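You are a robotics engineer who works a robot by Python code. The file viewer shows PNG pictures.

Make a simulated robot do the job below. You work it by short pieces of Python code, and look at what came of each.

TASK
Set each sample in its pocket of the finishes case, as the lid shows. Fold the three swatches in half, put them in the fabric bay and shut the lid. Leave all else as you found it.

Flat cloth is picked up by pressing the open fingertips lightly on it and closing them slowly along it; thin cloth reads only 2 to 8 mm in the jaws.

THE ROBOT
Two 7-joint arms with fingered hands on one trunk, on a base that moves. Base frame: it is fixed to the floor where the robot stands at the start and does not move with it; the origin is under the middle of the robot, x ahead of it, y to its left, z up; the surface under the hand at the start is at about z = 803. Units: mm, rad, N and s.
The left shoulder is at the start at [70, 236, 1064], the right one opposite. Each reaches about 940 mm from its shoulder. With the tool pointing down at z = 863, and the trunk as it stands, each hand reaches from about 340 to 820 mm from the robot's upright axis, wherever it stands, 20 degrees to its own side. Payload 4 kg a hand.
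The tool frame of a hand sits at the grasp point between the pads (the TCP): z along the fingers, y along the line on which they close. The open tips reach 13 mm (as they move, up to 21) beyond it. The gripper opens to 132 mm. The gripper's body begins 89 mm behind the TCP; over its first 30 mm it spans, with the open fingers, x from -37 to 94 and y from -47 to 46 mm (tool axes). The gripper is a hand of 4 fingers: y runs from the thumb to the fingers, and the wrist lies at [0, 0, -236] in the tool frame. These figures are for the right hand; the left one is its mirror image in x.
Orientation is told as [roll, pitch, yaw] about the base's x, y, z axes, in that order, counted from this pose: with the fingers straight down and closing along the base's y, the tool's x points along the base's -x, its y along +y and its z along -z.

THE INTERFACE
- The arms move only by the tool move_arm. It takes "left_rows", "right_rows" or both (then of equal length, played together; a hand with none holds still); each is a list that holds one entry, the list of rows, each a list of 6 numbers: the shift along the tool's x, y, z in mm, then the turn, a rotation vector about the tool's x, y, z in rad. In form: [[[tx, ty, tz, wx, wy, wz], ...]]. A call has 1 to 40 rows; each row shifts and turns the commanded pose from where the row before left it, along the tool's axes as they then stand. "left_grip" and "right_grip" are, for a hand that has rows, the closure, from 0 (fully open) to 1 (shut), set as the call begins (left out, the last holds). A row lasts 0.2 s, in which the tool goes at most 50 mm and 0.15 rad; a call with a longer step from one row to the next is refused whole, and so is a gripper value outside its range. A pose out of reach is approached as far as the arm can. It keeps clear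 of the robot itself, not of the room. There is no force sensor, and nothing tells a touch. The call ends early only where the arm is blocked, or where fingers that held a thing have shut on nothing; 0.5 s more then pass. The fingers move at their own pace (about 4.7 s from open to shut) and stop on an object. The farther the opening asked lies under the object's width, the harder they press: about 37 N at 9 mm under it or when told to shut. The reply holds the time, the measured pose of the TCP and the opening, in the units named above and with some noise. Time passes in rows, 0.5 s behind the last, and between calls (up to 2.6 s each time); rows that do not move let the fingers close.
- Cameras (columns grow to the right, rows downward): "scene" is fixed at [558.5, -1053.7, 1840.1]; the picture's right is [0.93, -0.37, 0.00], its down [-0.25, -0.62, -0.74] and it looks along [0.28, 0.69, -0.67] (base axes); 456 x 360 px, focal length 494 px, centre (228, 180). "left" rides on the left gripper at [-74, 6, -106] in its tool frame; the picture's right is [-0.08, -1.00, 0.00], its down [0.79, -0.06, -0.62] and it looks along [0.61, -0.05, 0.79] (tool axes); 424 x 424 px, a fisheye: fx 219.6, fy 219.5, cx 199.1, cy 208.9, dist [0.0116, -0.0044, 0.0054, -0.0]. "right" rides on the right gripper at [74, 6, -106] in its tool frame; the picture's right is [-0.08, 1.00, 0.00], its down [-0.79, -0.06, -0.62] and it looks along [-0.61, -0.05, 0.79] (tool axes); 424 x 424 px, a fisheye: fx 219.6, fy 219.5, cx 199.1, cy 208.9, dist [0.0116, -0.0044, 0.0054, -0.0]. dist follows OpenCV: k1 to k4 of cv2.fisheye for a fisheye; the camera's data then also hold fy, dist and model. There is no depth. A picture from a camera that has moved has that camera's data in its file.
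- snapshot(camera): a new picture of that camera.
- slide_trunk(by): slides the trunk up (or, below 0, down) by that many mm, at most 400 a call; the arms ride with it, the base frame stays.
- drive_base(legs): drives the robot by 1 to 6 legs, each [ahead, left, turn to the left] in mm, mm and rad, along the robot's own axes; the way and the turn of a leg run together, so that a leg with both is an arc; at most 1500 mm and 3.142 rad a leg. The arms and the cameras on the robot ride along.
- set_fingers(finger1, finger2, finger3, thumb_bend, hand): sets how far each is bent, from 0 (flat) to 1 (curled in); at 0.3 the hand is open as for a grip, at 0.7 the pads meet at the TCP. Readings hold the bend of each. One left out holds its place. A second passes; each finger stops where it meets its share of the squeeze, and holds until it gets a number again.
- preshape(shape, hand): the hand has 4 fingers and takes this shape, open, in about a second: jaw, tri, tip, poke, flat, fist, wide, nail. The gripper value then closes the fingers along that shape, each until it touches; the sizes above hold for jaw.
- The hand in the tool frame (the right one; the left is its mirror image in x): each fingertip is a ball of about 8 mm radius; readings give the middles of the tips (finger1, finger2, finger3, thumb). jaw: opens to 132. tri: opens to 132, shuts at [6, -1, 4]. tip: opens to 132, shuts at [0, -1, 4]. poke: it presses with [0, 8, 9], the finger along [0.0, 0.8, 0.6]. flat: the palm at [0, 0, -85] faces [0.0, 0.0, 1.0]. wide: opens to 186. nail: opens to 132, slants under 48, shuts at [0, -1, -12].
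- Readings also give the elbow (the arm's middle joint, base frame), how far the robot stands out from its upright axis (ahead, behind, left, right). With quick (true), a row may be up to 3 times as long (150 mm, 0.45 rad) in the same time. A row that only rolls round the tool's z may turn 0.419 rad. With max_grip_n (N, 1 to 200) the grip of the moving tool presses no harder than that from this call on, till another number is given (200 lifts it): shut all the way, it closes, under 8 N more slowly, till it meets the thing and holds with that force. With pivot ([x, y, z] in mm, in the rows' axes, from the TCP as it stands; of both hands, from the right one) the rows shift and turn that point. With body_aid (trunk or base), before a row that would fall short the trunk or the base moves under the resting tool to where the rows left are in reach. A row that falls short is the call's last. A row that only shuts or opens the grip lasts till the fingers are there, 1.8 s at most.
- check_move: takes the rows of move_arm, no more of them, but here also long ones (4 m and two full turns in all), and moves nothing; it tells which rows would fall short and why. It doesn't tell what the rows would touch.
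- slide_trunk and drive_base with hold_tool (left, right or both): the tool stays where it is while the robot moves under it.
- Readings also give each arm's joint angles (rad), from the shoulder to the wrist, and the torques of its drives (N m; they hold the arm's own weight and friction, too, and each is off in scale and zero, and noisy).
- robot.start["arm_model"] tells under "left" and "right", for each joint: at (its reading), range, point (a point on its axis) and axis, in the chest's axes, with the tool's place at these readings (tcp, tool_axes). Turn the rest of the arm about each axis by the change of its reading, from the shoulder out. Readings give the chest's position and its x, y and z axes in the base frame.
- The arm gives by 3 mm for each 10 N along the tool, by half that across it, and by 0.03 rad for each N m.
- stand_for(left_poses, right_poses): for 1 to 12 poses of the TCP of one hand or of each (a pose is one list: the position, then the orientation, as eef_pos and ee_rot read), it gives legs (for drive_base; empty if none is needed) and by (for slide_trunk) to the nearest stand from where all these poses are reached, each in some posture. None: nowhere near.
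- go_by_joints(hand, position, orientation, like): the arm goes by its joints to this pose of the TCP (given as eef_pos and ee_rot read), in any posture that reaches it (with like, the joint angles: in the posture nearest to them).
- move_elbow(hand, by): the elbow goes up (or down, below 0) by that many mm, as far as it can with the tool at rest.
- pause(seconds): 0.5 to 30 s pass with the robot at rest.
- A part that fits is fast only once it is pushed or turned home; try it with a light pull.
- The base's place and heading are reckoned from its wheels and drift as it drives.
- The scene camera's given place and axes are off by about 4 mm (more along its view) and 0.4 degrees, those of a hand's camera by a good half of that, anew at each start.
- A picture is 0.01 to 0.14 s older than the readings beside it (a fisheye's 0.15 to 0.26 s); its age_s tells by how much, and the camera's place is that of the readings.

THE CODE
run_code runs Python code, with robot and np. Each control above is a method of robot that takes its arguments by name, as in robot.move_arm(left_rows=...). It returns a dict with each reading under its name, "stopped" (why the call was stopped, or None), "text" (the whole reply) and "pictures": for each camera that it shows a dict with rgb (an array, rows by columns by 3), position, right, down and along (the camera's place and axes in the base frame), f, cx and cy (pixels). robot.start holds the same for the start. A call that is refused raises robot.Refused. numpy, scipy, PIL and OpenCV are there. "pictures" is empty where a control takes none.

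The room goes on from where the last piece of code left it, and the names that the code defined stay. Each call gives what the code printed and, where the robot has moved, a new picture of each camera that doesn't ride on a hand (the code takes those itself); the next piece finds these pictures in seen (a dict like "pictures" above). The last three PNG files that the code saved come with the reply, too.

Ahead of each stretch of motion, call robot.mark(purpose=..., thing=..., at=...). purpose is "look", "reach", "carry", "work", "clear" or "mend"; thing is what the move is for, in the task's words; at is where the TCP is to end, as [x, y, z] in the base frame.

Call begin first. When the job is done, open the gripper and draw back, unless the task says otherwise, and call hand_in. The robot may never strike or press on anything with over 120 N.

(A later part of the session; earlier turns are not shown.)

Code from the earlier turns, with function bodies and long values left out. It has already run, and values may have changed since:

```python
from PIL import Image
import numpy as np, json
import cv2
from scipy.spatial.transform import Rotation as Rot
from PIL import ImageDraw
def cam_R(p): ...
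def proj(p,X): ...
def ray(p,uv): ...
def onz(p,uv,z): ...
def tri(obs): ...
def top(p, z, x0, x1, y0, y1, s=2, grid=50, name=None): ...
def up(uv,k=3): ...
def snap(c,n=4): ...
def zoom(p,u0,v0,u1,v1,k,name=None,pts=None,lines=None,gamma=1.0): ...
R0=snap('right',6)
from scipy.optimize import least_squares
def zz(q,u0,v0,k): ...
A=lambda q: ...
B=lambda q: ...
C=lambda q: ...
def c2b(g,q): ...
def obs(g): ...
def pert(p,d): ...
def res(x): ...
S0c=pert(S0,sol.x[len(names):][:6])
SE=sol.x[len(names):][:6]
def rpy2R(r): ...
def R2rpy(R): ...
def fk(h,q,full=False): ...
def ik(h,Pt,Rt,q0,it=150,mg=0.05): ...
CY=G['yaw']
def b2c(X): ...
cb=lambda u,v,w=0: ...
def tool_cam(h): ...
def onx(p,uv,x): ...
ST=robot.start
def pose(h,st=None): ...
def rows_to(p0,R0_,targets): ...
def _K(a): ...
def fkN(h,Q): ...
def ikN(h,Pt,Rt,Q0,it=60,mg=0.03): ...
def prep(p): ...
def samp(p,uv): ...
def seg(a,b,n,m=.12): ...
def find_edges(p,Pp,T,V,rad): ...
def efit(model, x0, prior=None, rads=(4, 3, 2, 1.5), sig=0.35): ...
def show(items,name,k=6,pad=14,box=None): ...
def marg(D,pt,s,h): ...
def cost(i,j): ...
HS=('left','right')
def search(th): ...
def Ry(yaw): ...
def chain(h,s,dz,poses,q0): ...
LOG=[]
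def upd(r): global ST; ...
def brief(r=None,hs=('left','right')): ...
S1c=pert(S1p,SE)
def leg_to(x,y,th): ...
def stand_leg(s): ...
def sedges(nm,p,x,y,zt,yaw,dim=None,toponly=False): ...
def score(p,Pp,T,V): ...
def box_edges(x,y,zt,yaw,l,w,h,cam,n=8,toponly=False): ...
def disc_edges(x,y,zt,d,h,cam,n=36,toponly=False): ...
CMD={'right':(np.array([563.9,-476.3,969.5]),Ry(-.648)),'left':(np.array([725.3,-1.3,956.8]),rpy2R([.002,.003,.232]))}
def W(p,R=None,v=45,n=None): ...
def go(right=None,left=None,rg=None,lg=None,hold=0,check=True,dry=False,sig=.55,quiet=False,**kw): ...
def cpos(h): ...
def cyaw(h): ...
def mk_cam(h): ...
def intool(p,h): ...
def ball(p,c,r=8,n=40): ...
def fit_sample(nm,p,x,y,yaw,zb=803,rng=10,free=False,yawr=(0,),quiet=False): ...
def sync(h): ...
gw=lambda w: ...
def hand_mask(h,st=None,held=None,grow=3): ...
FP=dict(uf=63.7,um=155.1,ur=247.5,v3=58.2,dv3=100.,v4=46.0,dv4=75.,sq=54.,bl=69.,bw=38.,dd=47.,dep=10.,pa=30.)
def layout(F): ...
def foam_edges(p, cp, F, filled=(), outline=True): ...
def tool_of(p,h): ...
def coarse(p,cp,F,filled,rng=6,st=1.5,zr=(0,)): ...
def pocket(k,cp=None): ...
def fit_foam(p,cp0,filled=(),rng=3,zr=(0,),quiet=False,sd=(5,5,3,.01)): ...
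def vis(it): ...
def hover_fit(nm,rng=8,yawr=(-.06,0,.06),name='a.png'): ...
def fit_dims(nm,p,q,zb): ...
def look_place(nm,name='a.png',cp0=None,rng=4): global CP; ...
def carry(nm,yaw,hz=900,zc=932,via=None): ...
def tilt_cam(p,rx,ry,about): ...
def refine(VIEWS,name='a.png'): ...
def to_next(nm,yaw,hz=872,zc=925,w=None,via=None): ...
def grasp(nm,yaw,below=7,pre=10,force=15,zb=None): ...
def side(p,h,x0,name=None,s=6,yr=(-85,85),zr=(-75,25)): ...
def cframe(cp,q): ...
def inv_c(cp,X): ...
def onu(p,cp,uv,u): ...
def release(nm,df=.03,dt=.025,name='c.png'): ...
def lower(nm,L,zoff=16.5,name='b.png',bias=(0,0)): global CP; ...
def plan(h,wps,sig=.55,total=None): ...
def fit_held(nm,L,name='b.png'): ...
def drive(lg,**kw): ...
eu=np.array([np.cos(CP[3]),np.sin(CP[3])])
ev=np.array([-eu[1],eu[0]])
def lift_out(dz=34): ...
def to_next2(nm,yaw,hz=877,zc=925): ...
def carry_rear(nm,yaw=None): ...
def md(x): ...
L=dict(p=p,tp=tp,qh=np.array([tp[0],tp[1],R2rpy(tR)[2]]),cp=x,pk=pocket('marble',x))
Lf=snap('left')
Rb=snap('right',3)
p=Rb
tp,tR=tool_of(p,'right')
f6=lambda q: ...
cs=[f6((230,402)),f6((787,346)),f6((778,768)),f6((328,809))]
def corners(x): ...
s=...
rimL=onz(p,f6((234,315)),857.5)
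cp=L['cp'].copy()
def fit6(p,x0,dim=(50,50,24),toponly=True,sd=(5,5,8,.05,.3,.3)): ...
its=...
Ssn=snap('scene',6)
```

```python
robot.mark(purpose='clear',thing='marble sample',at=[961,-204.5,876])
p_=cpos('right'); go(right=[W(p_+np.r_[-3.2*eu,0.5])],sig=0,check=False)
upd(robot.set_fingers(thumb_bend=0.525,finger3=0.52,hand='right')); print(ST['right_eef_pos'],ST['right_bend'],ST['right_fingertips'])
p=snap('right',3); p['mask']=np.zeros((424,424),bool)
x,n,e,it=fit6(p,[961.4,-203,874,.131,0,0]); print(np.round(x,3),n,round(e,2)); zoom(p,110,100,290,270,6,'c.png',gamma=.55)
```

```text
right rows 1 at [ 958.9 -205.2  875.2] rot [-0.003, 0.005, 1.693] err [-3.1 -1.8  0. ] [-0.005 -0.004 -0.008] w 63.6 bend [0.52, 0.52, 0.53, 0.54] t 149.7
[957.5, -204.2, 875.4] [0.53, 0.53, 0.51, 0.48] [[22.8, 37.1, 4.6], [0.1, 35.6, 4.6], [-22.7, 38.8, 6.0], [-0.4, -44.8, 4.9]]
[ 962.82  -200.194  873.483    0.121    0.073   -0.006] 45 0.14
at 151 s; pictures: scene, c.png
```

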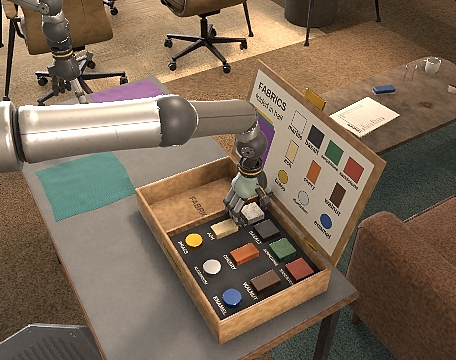

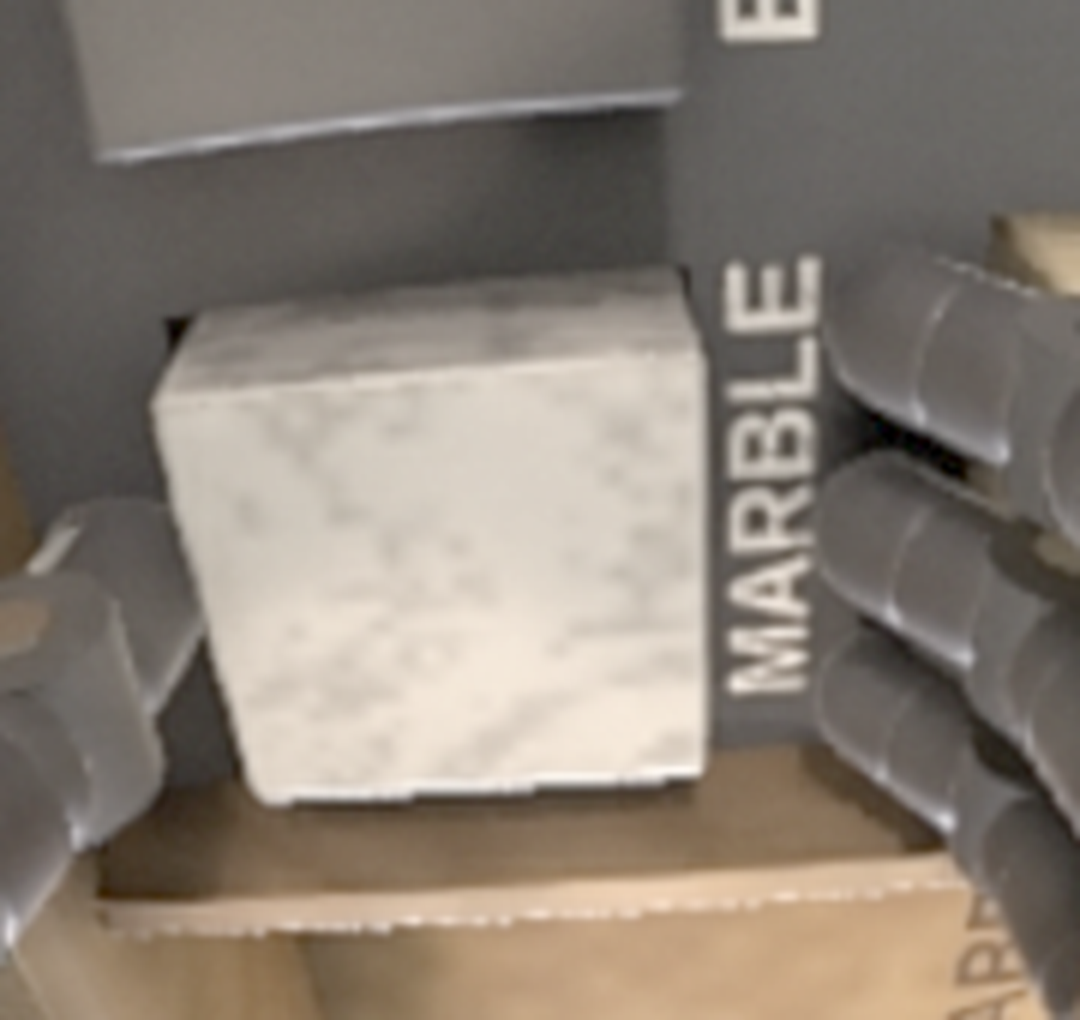

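```python
Rm1=p
p_=cpos('right'); robot.mark(purpose='clear',thing='marble sample',at=[930,-190,945])
go(right=[W(p_+np.r_[-3.0*eu,8],v=9),W(p_+np.r_[-3.0*eu,28],v=16),W(p_+np.r_[-35*eu+25*ev,72],v=35)])
Rm2=snap('right',4); Ssn=pert(snap('scene',8),SE)
zoom(Rm2,60,10,360,260,4,'a.png',gamma=.6); zoom(Ssn,170,190,320,320,8,'b.png',gamma=.7)
```

```text
right rows 6 at [ 922.7 -183.8  946.9] rot [0.0, 0.005, 1.696] err [-1.4 -0.7 -0.3] [-0.005 -0.001 -0.005] w 81.2 bend [0.52, 0.52, 0.52, 0.45] t 152.5
at 152 s; pictures: scene, a.png, b.png
```

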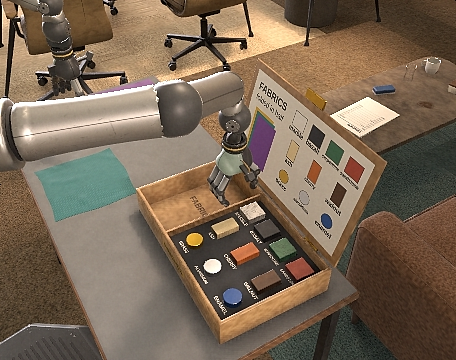

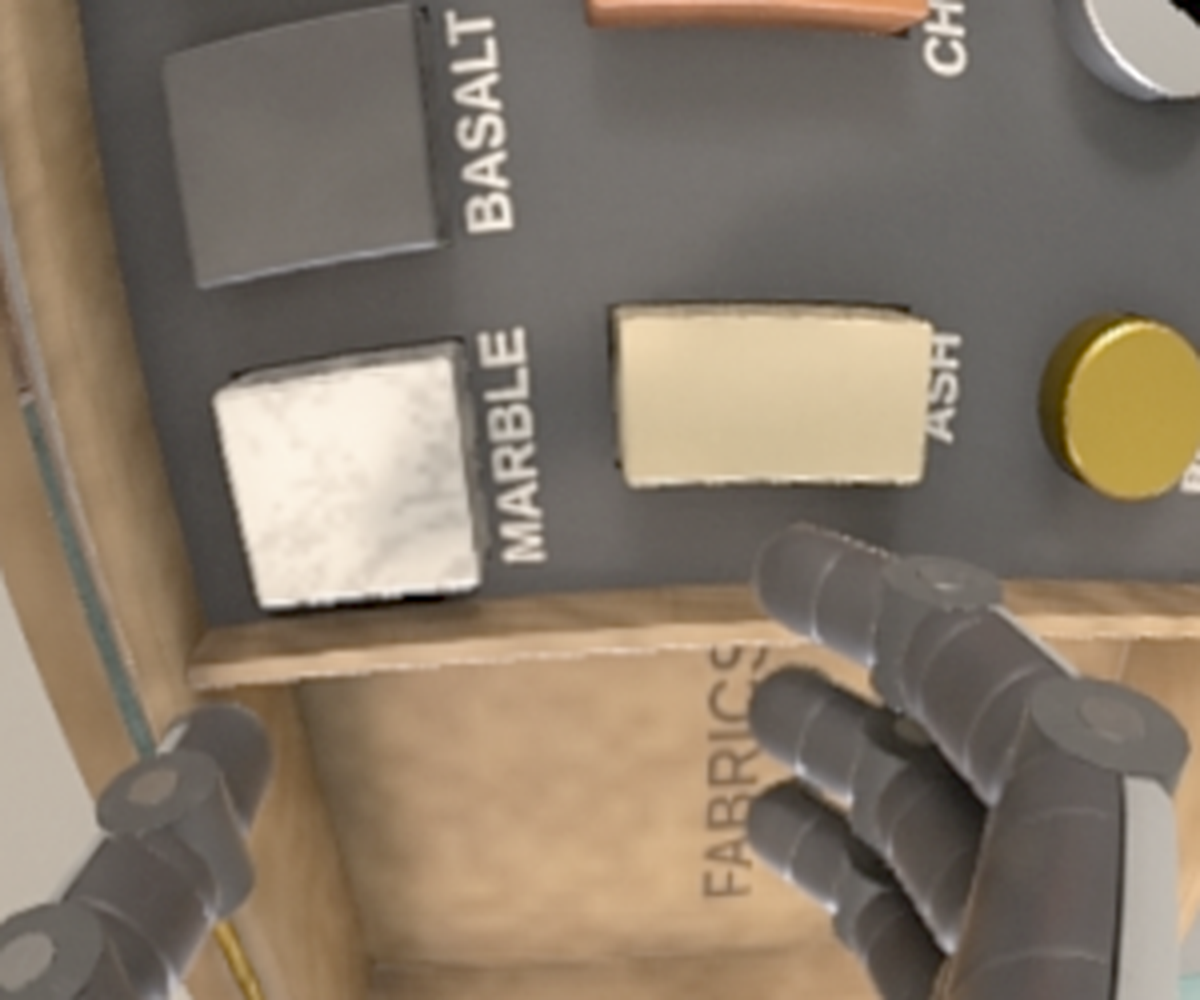

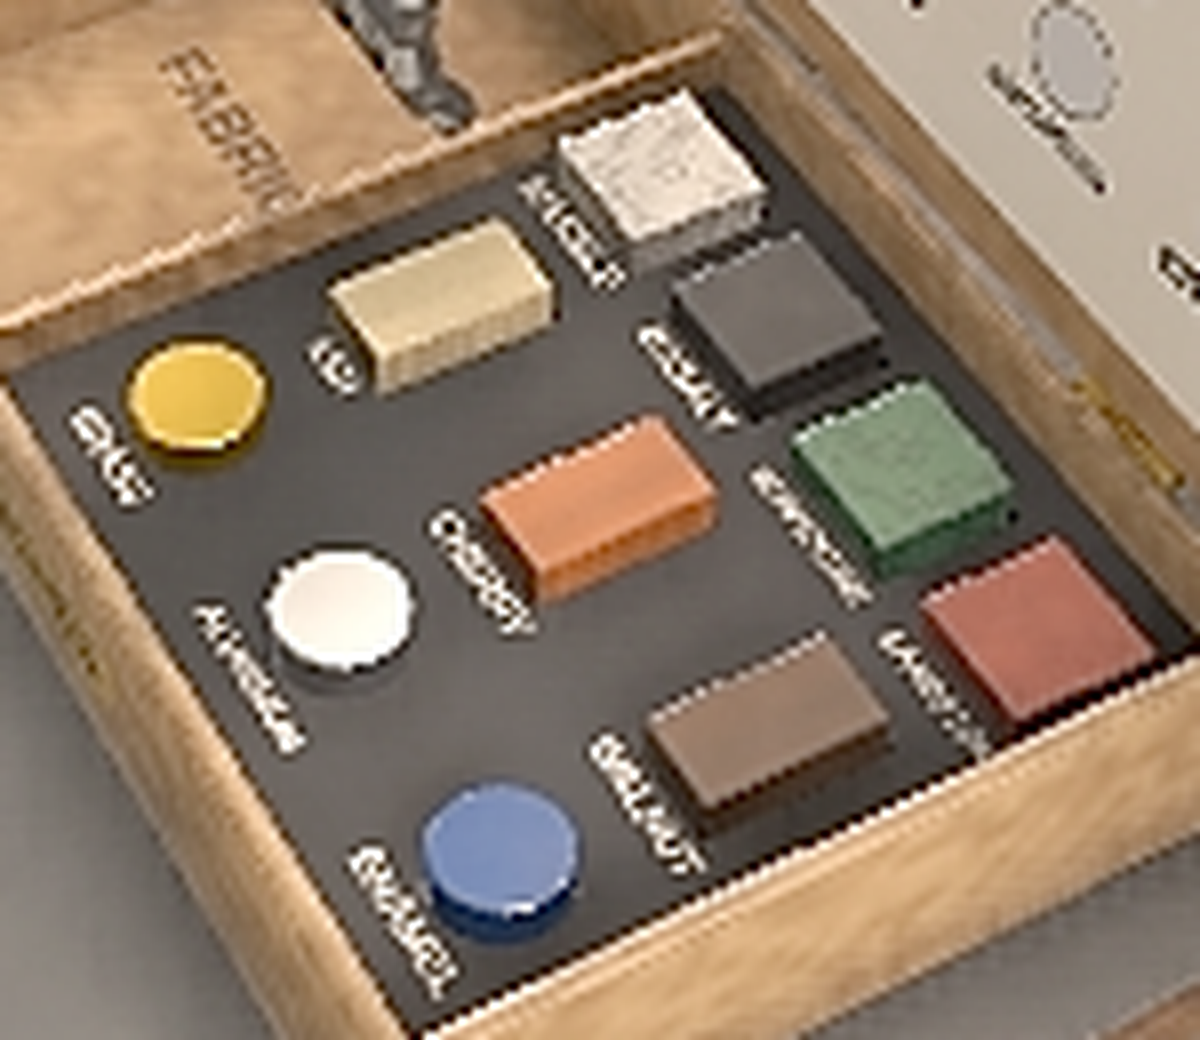

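```python
H4=lambda q:zz(q,60,10,4); S8=lambda q:zz(q,170,190,8)
D_={'marble':([(260,610),(214,398),(454,356),(483,588)],[(686,92),(767,188),(638,243),(558,143)]),
    'basalt':([(199,290),(163,58),(412,0),(444,245)],[(797,231),(882,334),(752,390),(670,285)]),
    'ash':([(628,487),(618,315),(933,322),(920,485)],[(500,218),(553,288),(381,358),(328,287)])}
for k,(h_,s_) in D_.items():
    X=np.array([tri([(Rm2,H4(a)),(Ssn,S8(b))])[0] for a,b in zip(h_,s_)]); print(k,np.round(X.mean(0),1),np.round(X[:,2],1))
Rm1.pop('mask',None); Rm2.pop('mask',None)
for nm,c in (('marble',(964,-201)),('basalt',(974,-276))):
    for p in (Rm1,Rm2):
        x,n,e,it=fit6(p,[c[0]+2,c[1],872,.125,0,0]); print(nm,np.round(x,3),n,round(e,2))
```

```text
marble [ 968.9 -198.1  872.3] [873.  870.3 871.9 874. ]
basalt [ 976.8 -272.6  872.5] [873.1 871.4 872.  873.5]
ash [ 878.5 -222.5  872.5] [872.1 872.5 873.2 872.1]
marble [ 965.854 -201.702  876.558    0.123    0.029   -0.006] 62 0.12
marble [ 968.112 -198.865  876.984    0.122    0.009    0.02 ] 28 0.1
basalt [ 976.167 -273.881  872.417    0.129   -0.       0.036] 55 0.15
basalt [ 974.744 -271.88   878.288    0.125    0.01    -0.002] 42 0.04
at 152 s; pictures: none, as the robot has not moved
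```

```python
def vplane(p,o,ex,r1,r2,s=4,grid=20):
    a=r1[0]+(np.arange(int((r1[1]-r1[0])*s))+.5)/s; z=r2[1]-(np.arange(int((r2[1]-r2[0])*s))+.5)/s
    A_,Z=np.meshgrid(a,z); X=np.array(o)+A_[...,None]*np.array(ex)+Z[...,None]*np.array([0,0,1.])
    uv=proj(p,X).astype(np.float32); im=Image.fromarray(cv2.remap((255*(p['rgb']/255.)**.7).astype(np.uint8),uv[...,0],uv[...,1],cv2.INTER_CUBIC)); d=ImageDraw.Draw(im,'RGBA')
    for v in range(int(r1[0]//grid*grid),int(r1[1]),grid): d.line([((v-r1[0])*s,0),((v-r1[0])*s,im.height)],fill=(0,255,255,70)); d.text(((v-r1[0])*s+2,2),str(v),fill=(255,255,0,255))
    for v in range(int(r2[0]//grid*grid),int(r2[1]),grid): d.line([(0,(r2[1]-v)*s),(im.width,(r2[1]-v)*s)],fill=(0,255,255,70)); d.text((2,(r2[1]-v)*s),str(v),fill=(255,255,0,255))
    return im
vplane(S1c,(553,-5.5,957.7),(1,0,0),(-160,160),(-80,400),s=2.6).save('a.png')
top(R0,120,-100,500,-500,500,1.2,name='b.png')
for q in ((123,82),(117,76),(42,80),(172,68),(226,71),(168,45)): X=onz(S0c,np.array(q,float),0); print('chair wheel',np.round(b2c(X)[:2]))
for q in ((2,117),(152,77),(359,296)): X=onz(S1c,np.array(q,float),803); print('table corner',np.round(b2c(X)[:2]))
c0=np.array([749,-503,856.9,.12]); 
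Ls=top(Lf,804,330,760,-30,680,2,name='c.png')
```

```text
chair wheel [ 621. 2529.]
chair wheel [ 613. 2629.]
chair wheel [ 129. 2845.]
chair wheel [1007. 2535.]
chair wheel [1331. 2297.]
chair wheel [1134. 2881.]
table corner [-235. 1194.]
table corner [ 351. 1181.]
table corner [375. -49.]
at 152 s; pictures: a.png, b.png, c.png
```

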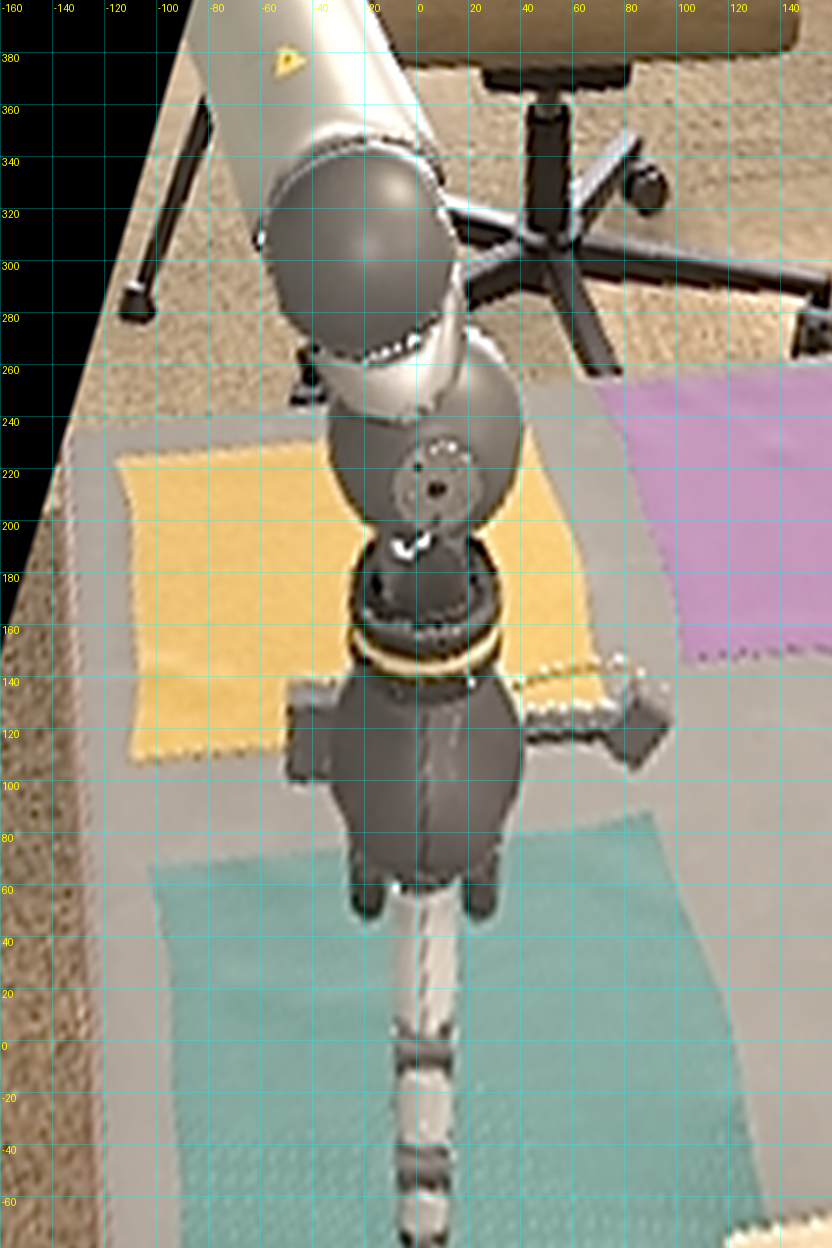

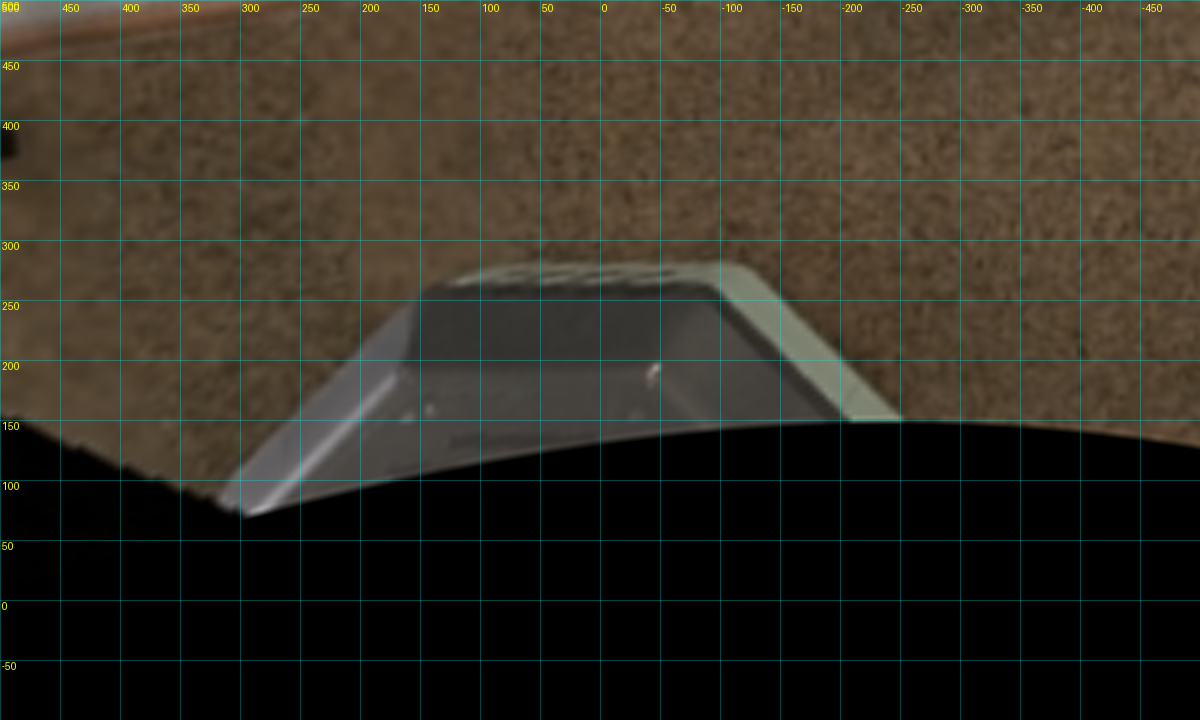

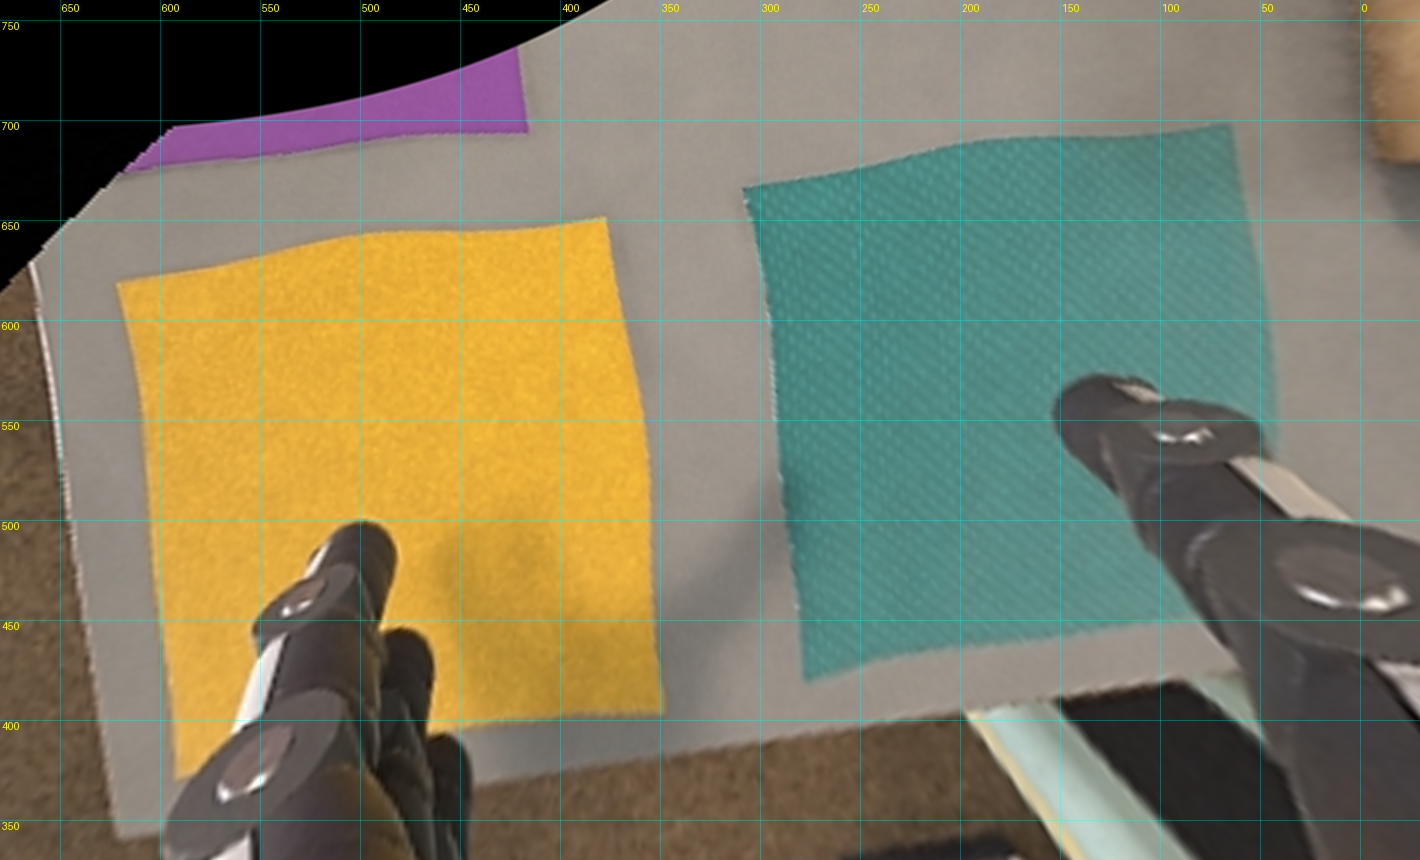

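```python
def segdist(a0,a1,b0,b1):
    s=np.linspace(0,1,15)[:,None]; return np.linalg.norm((a0+(a1-a0)*s)[:,None]-(b0+(b1-b0)*s)[None],axis=2).min()
def pair_ik(s,dz,M,z,ang,Q=None,half=65):
    Q=Q or {'left':[1.8,.2,-2.2,1.3,-1.,.3,-1.],'right':[1.45,.3,-1.9,1.2,-1.1,.1,.5]}; out={}; pts={}; er=[]
    for h,sg in (('left',1),('right',-1)):
        P_=np.array(M)+sg*half*np.array([np.cos(ang),np.sin(ang)])
        q,e,el,pt=chain(h,np.array(s,float),dz,[(P_[0],P_[1],z,ang)],Q[h])[0]; out[h]=q; er.append(e); pts[h]=fkN(h,q[None])[2][0]; out[h+'p']=pt
    dm=min(segdist(pts['left'][i],pts['left'][i+1],pts['right'][j],pts['right'][j+1]) for i in (2,3,4,5) for j in (2,3,4,5))
    return out,er,dm
for dz in (300,200):
  for s in ((-340,690,-.5),(-350,640,-.45),(-370,600,-.35),(-390,540,-.25)):
    Q=None; line=[]
    for v,z in ((540,960),(440,915),(415,840),(385,830),(365,870),(400,930)):
        Q,er,dm=pair_ik(s,dz,(144,v),z,-.02,Q); line.append('e%d/%d d%d'%(er[0],er[1],dm))
    print(dz,s,line,np.round(Q['leftp']),np.round(Q['rightp']))
  for nm,M,ss in (('yellow',(-91,1021),((-588,867,.3),)),('purple',(220,1047),((-350,760,.44),(-340,770,.45),(-330,740,.5),(-350,790,.4)))):
    for s in ss:
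        r=[pair_ik(s,dz,M,z,1.55) for z in (817,960)]; print('  ',nm,s,[('e%d/%d d%d'%(x[1][0],x[1][1],x[2])) for x in r],np.round(r[0][0]['leftp']),np.round(r[0][0]['rightp']),'leg',round(np.hypot(s[0]+195,s[1]-1153)))
```

```text
300 (-340, 690, -0.5) ['e0/0 d106', 'e0/0 d94', 'e0/0 d86', 'e1/0 d70', 'e3/0 d73', 'e0/0 d92'] [ 621.    8. -434.] [ 506.  -52. -434.]
300 (-350, 640, -0.45) ['e0/0 d106', 'e0/0 d95', 'e0/0 d89', 'e0/0 d81', 'e0/0 d79', 'e0/0 d91'] [ 608.   26. -434.] [ 490.  -28. -434.]
300 (-370, 600, -0.35) ['e0/0 d99', 'e0/0 d88', 'e0/0 d80', 'e0/0 d69', 'e0/0 d67', 'e0/0 d84'] [ 613.    9. -434.] [ 490.  -33. -434.]
300 (-390, 540, -0.25) ['e0/0 d90', 'e0/0 d80', 'e0/0 d72', 'e0/0 d62', 'e0/0 d61', 'e0/0 d77'] [ 615.   11. -434.] [ 489.  -18. -434.]
   yellow (-588, 867, 0.3) ['e0/0 d125', 'e0/0 d122'] [ 541.   62. -547.] [ 500.  -61. -547.] leg 486
   purple (-350, 760, 0.44) ['e16/0 d80', 'e0/0 d93'] [ 667.   75. -547.] [ 609.  -41. -547.] leg 422
   purple (-340, 770, 0.45) ['e7/0 d92', 'e0/0 d97'] [ 654.   64. -547.] [ 595.  -52. -547.] leg 410
   purple (-330, 740, 0.5) ['e16/0 d83', 'e0/0 d93'] [ 662.   62. -547.] [ 598.  -51. -547.] leg 435
   purple (-350, 790, 0.4) ['e0/0 d86', 'e0/0 d99'] [ 652.   74. -547.] [ 599.  -45. -547.] leg 395
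200 (-340, 690, -0.5) ['e0/0 d110', 'e0/0 d98', 'e0/0 d92', 'e0/0 d85', 'e0/0 d80', 'e0/0 d91'] [ 621.    8. -334.] [ 506.  -52. -334.]
200 (-350, 640, -0.45) ['e0/0 d110', 'e0/0 d100', 'e0/0 d95', 'e0/0 d89', 'e0/0 d87', 'e0/0 d95'] [ 608.   26. -334.] [ 490.  -28. -334.]
200 (-370, 600, -0.35) ['e0/0 d103', 'e0/0 d93', 'e0/0 d88', 'e0/0 d81', 'e0/0 d78', 'e0/0 d88'] [ 613.    9. -334.] [ 490.  -33. -334.]
200 (-390, 540, -0.25) ['e0/0 d94', 'e0/0 d87', 'e0/0 d81', 'e0/0 d75', 'e0/0 d73', 'e0/0 d82'] [ 615.   11. -334.] [ 489.  -18. -334.]
   yellow (-588, 867, 0.3) ['e0/0 d124', 'e0/0 d119'] [ 541.   62. -447.] [ 500.  -61. -447.] leg 486
   purple (-350, 760, 0.44) ['e0/0 d92', 'e0/0 d88'] [ 667.   75. -447.] [ 609.  -41. -447.] leg 422
   purple (-340, 770, 0.45) ['e0/0 d97', 'e0/0 d92'] [ 654.   64. -447.] [ 595.  -52. -447.] leg 410
   purple (-330, 740, 0.5) ['e0/0 d93', 'e0/0 d89'] [ 662.   62. -447.] [ 598.  -51. -447.] leg 435
   purple (-350, 790, 0.4) ['e0/0 d99', 'e0/0 d94'] [ 652.   74. -447.] [ 599.  -45. -447.] leg 395
at 152 s; pictures: none, as the robot has not moved
```

```python
def r2b(xy,st=None):
    x0,y0,t0=(st or ST)['robot x, y, heading']; c,s=np.cos(t0),np.sin(t0); return np.array([x0+c*xy[0]-s*xy[1],y0+s*xy[0]+c*xy[1]])
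def b2r(X,st=None):
    x0,y0,t0=(st or ST)['robot x, y, heading']; c,s=np.cos(t0),np.sin(t0); d=np.array(X[:2])-[x0,y0]; return np.array([c*d[0]+s*d[1],-s*d[0]+c*d[1]])
def in_stand(s,X):
    d=b2c([X[0],X[1],0])[:2]-np.array(s[:2]); c,sn=np.cos(s[2]),np.sin(s[2]); return np.array([c*d[0]+sn*d[1],-sn*d[0]+c*d[1]])
YC=np.array([513.,485.]); ya=.125+np.pi/2; ef=np.array([np.cos(ya),np.sin(ya)])
sY=np.array([-588,867,.3]); hd=ST['robot x, y, heading'][2]; yw=ya-(CY+sY[2])+hd
pl_,pr_=r2b(in_stand(sY,YC+65*ef)),r2b(in_stand(sY,YC-85*ef)); print(pl_,pr_,yw)
for h in HS: sync(h)
CMD['left']=(CMD['left'][0],rpy2R(ST['left_ee_rot']))
robot.mark(purpose='reach',thing='yellow swatch',at=[float(YC[0]),float(YC[1]),818])
r=go(right=[W(np.r_[pr_,935],yw)],left=[W(np.r_[pl_,935],yw)],rg=gw(46),lg=gw(46))
if r:
    upd(robot.slide_trunk(by=-100,hold_tool='both')); brief()
    drive(stand_leg(sY))
    La=snap('left'); Ra=snap('right')
    im=np.concatenate([np.array(top(p,805,350,680,320,660,2.2)) for p in (La,Ra)],1); Image.fromarray(im).save('a.png')
    TL=intool(La,'left'); Pp=[ball(TL,c,9.5 if i==3 else 8) for i,c in enumerate(ST['left_fingertips'])]
    show([(TL,)+tuple(np.concatenate([q[i] for q in Pp]) for i in range(3))],'b.png',k=6,box=(100,125,300,260))
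```

```text
[720.33507799 126.60680531] [725.62507417 -23.29988547] 1.6060702824836044
right rows 11 at [725.1 -23.3 935.9] rot [0.003, 0.005, 1.602] err [-0.5 -0.   0.9] [-0.005  0.003 -0.004] w 46.0 bend [0.56, 0.56, 0.56, 0.56] t 155.2
left rows 11 at [720.5 125.8 935.6] rot [0.005, 0.0, 1.605] err [ 0.2 -0.8  0.6] [-0.     0.005 -0.001] w 45.4 bend [0.56, 0.56, 0.56, 0.56] t 155.2
left [720.1, 126.7, 936.2] [0.003, 0.0, 1.605] w 45.4 bend [0.56, 0.56, 0.56, 0.56] q [1.714, 0.305, -1.813, 1.578, -1.37, 0.134, -0.62]
right [724.9, -23.7, 936.3] [0.003, 0.003, 1.602] w 46.0 bend [0.56, 0.56, 0.56, 0.56] q [1.747, 0.389, -1.836, 1.806, -1.342, 0.112, 0.157]
t 157.2 base [233.0, -117.4, 0.352] chest [239.3, -117.9, 1262.7]
left [498.5, 551.6, 935.0] [0.005, -0.002, 1.707] cmd rot [0.    0.    1.708] w 45.4
right [518.8, 403.3, 935.3] [0.005, 0.002, 1.705] cmd rot [0.    0.    1.708] w 46.0
base [37.3, 256.9, 0.454] t 160.0
at 160 s; pictures: scene, a.png, b.png
```

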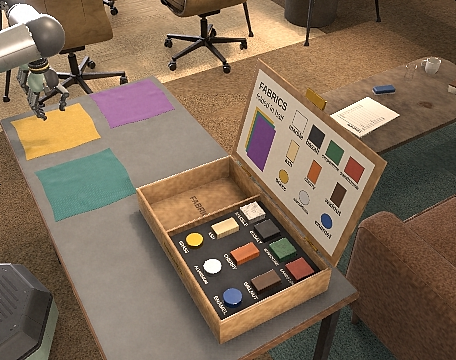

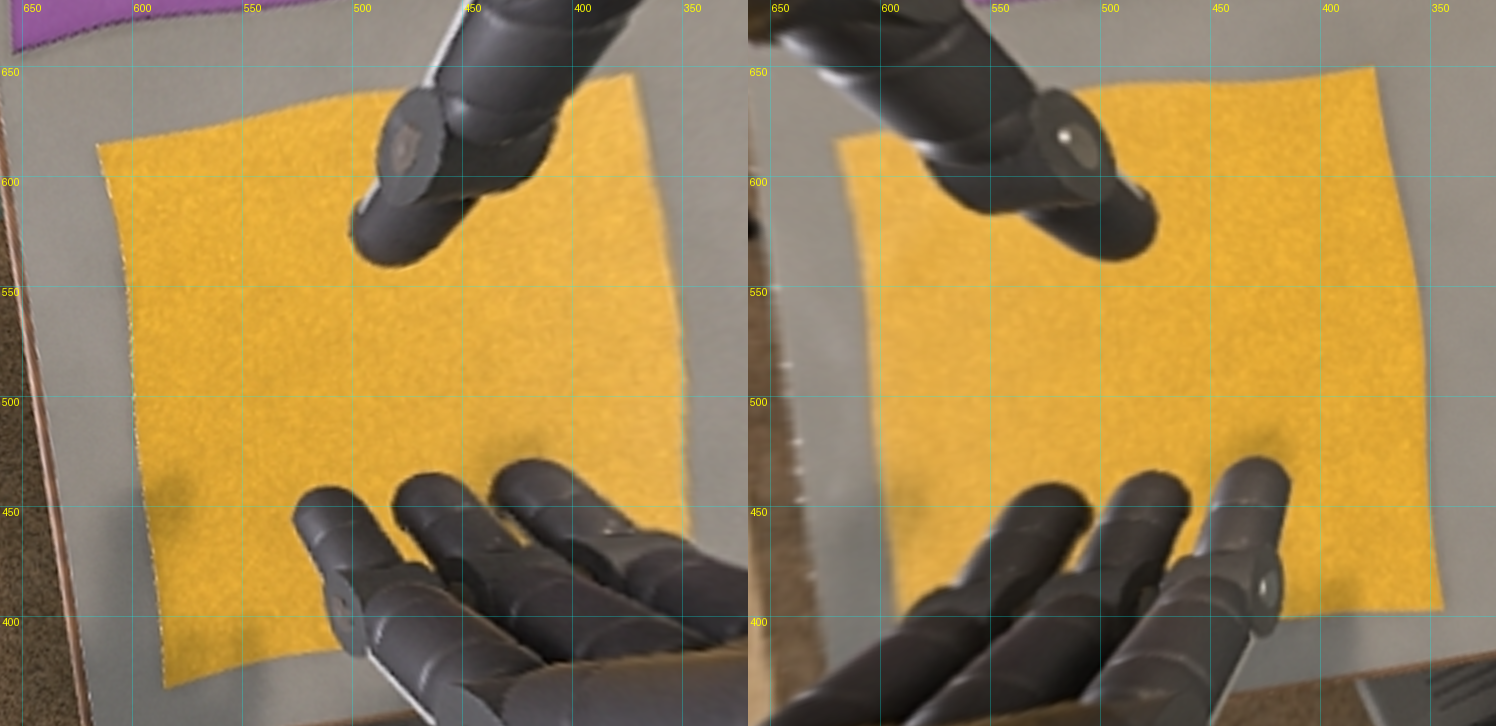

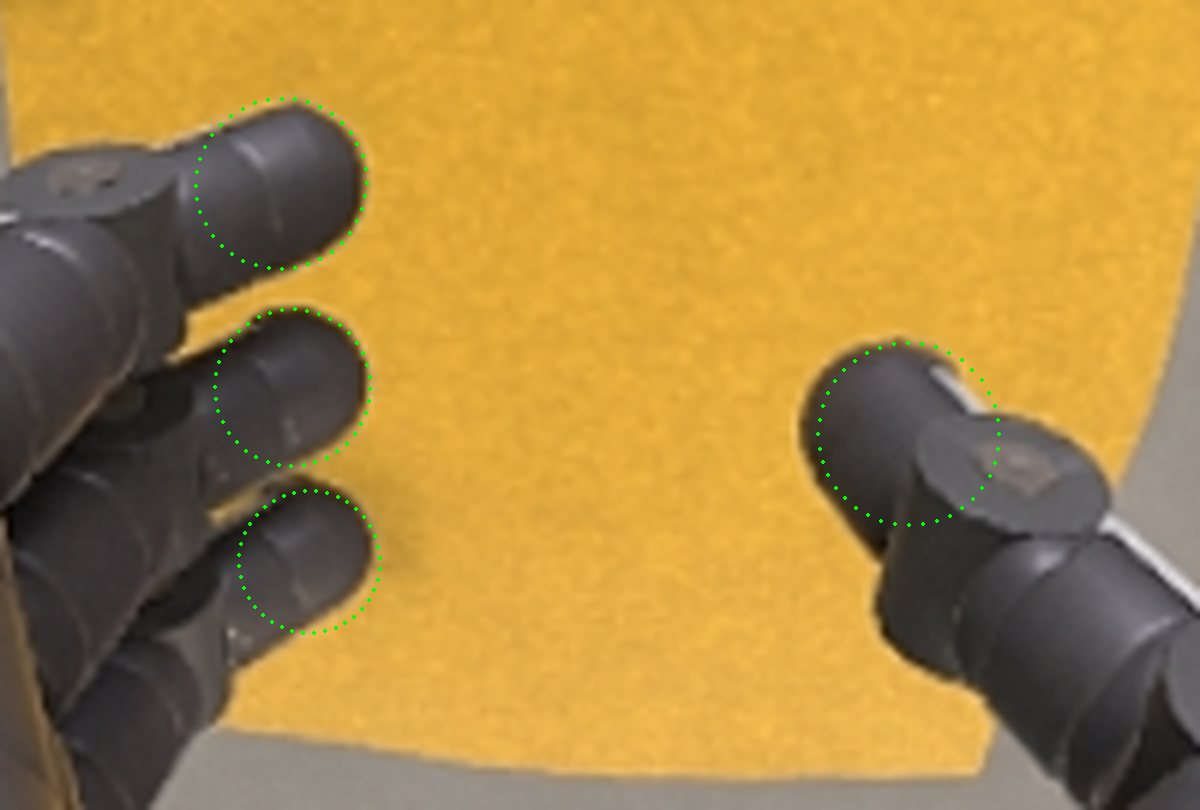

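```python
pl_,pr_=np.array([500.5,541.]),np.array([521.5,398.])
go(right=[W(np.r_[pr_,835],1.712,v=35),W(np.r_[pr_,818],v=7)],left=[W(np.r_[pl_,835],1.712,v=35),W(np.r_[pl_,818],v=7)])
def both(name='a.png',box=(60,70,340,300),k=3,n=2,gamma=.8):
    ps=[snap(h,n) for h in HS]; Image.fromarray(np.concatenate([np.array(zoom(p,*box,k,gamma=gamma)) for p in ps],1)).save(name); return ps
ps=both()
for h in HS: print(h,LOG[-2][h+'_joint torques'],ST[h+'_joint torques'],ST[h+'_fingertips'])
```

```text
right rows 7 at [519.9 399.3 819.1] rot [0.003, 0.003, 1.707] err [-1.6  1.3  1.1] [-0.003  0.003 -0.005] w 46.2 bend [0.56, 0.56, 0.56, 0.56] t 161.7
left rows 7 at [499.5 543.  819.9] rot [0.003, 0.0, 1.709] err [-1.   2.   1.9] [-0.     0.003 -0.003] w 45.6 bend [0.56, 0.56, 0.56, 0.56] t 161.7
left [22.3, 1.56, 13.76, -0.06, -0.46, -0.27, 0.06] [19.54, -1.91, 11.27, 0.18, 0.09, 0.03, -0.09] [[-22.7, 31.5, 5.2], [0.0, 31.4, 5.1], [23.3, 30.9, 5.0], [0.3, -32.3, 4.5]]
right [20.92, -0.71, 9.54, -0.67, -0.03, 0.02, 0.05] [20.27, -0.78, 8.49, 0.11, 0.28, -0.01, 0.02] [[23.3, 31.5, 5.3], [0.4, 31.8, 4.9], [-22.7, 30.0, 4.9], [-0.4, -32.3, 3.1]]
at 162 s; pictures: scene, a.png
```

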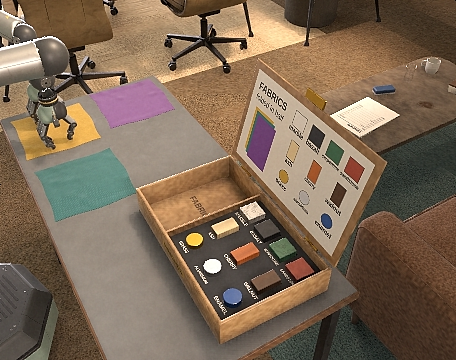

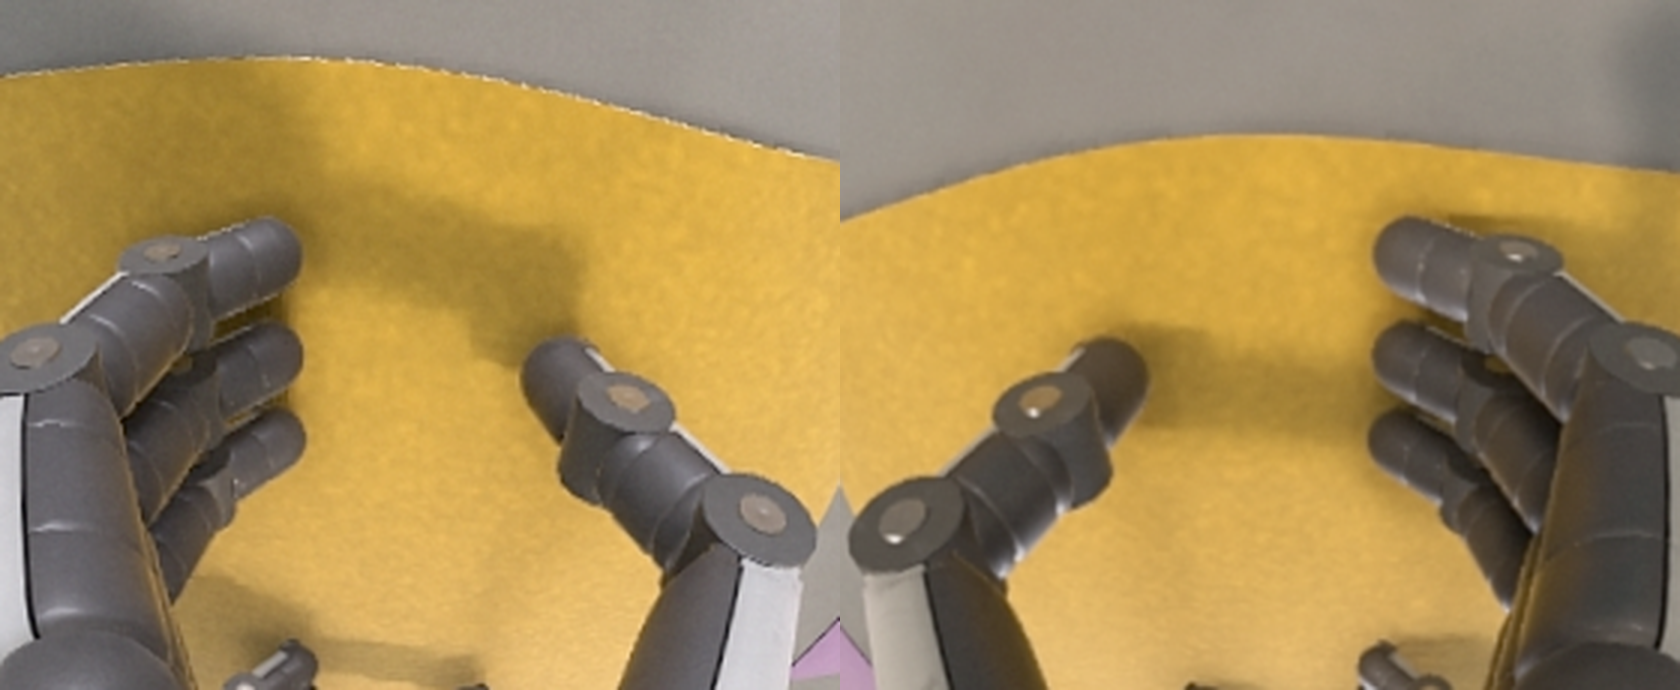

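```python
robot.mark(purpose='work',thing='yellow swatch',at=[511,470,818])
go(right=[W(cpos('right')+[0,0,-2.3])],left=[W(cpos('left')+[0,0,-1.5])],rg=1,lg=1,max_grip_n=20,sig=0,hold=9,check=False)
ps=both()
for h in HS: print(h,ST[h+'_joint torques'],ST[h+'_fingertips'])
zoom(snap('scene'),0,70,150,200,7,'b.png')
```

```text
right rows 10 at [518.4 399.3 818.7] rot [0.007, 0.002, 1.707] err [-3.1  1.3  3. ] [-0.003  0.007 -0.005] w 14.4 bend [0.65, 0.68, 0.63, 0.69] t 164.2
left rows 10 at [500.6 543.  820.5] rot [-0.002, -0.002, 1.711] err [0.1 2.  4. ] [ 0.002 -0.002 -0.001] w 16.0 bend [0.6, 0.58, 0.6, 0.7] t 164.2
left [17.08, -0.86, 8.68, 1.08, -0.62, 0.56, -0.08] [[-23.1, 24.8, 5.7], [0.0, 28.6, 4.4], [22.5, 24.7, 5.2], [0.1, -9.6, 3.5]]
right [19.65, -0.27, 6.97, -1.08, 0.03, -0.67, 0.03] [[22.9, 17.5, 3.3], [-0.8, 11.5, 5.0], [-21.8, 19.9, 2.9], [0.4, -4.4, 0.2]]
at 165 s; pictures: scene, a.png, b.png
```

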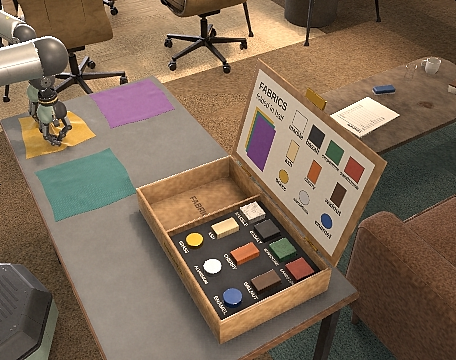

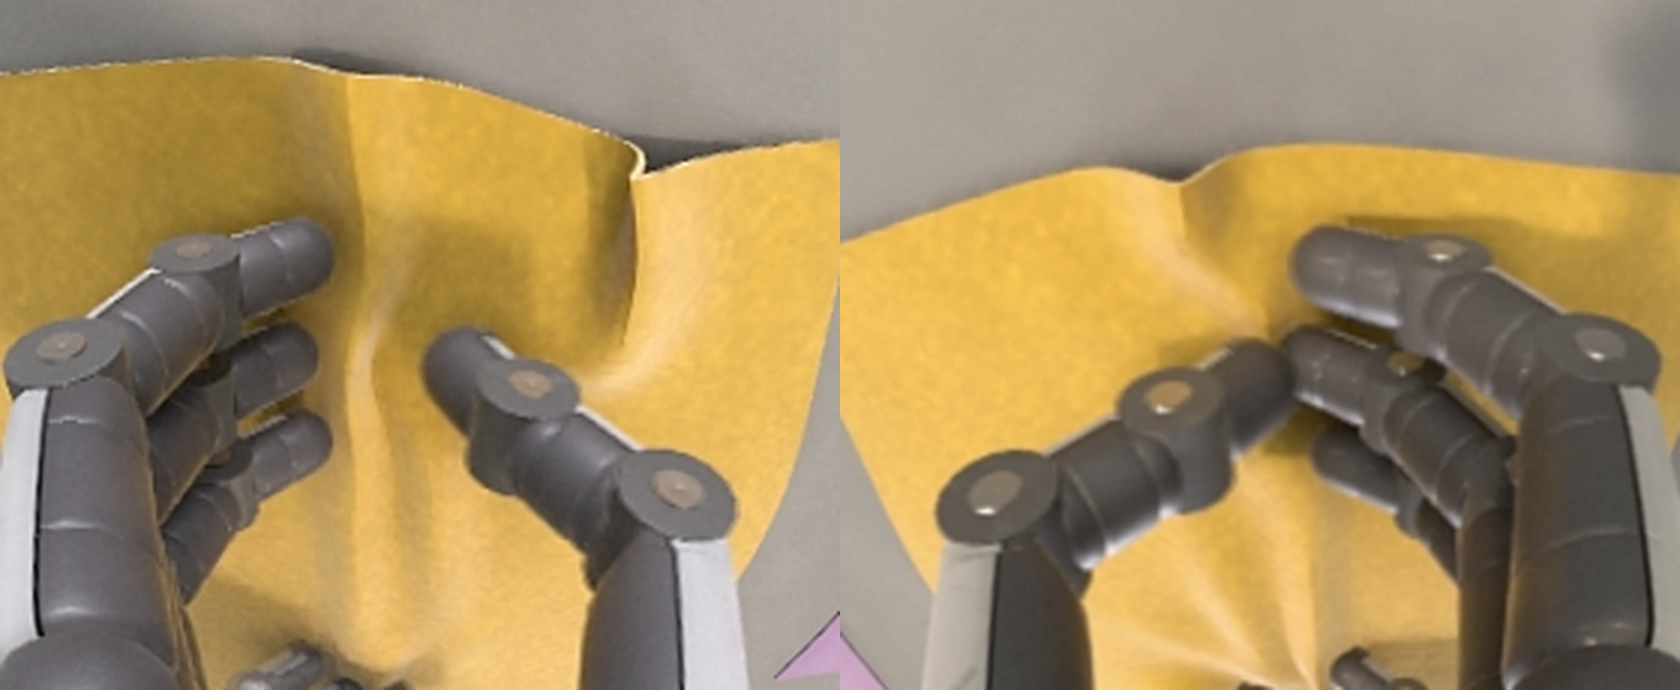

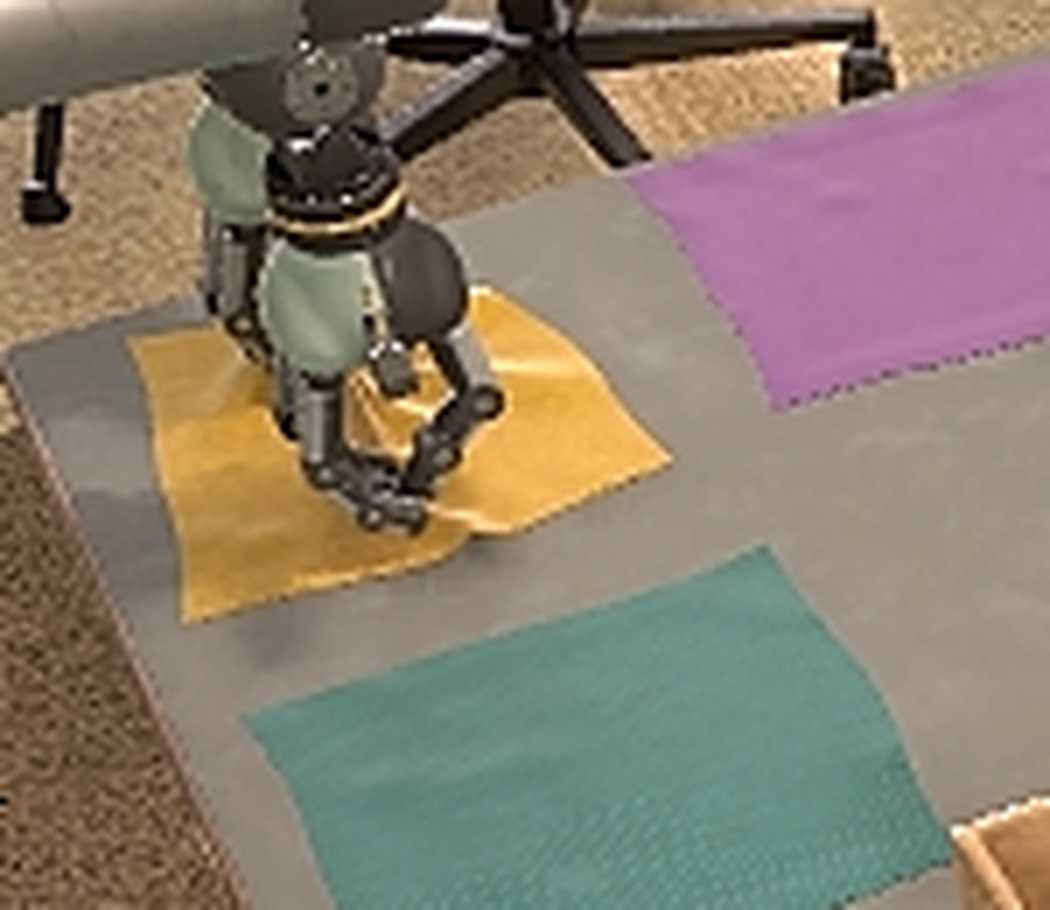

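```python
robot.mark(purpose='mend',thing='yellow swatch',at=[511,470,820])
go(right=[W(cpos('right')+[0,0,11])],left=[W(cpos('left')+[0,0,2.3])],rg=gw(48),lg=1,max_grip_n=40,sig=0,hold=6,check=False)
ps=both(box=(40,40,360,320),k=3)
for h in HS: print(h,ST[h+'_joint torques'],ST[h+'_fingertips'])
zoom(snap('scene'),0,70,150,200,7,'b.png')
```

```text
right rows 7 at [520.1 399.3 827. ] rot [0.003, 0.004, 1.705] err [-1.4  1.3  0.3] [-0.004  0.002 -0.007] w 47.6 bend [0.56, 0.56, 0.56, 0.56] t 167.1
left rows 7 at [500.2 542.7 821. ] rot [0.003, 0.002, 1.709] err [-0.3  1.7  2.2] [-0.002  0.003 -0.003] w 0.2 bend [0.75, 0.58, 0.74, 0.94] t 167.1
left [19.43, -0.59, 10.27, 0.87, -0.56, 0.32, 0.01] [[-23.4, -2.0, -2.0], [0.1, 26.7, 6.6], [22.6, 2.3, -0.7], [0.3, 14.5, -4.1]]
right [21.23, -0.29, 8.58, 0.23, -0.09, 0.03, 0.02] [[23.3, 31.8, 5.9], [0.3, 31.4, 5.2], [-22.3, 32.6, 4.9], [0.2, -34.2, 4.5]]
at 167 s; pictures: scene, a.png, b.png
```

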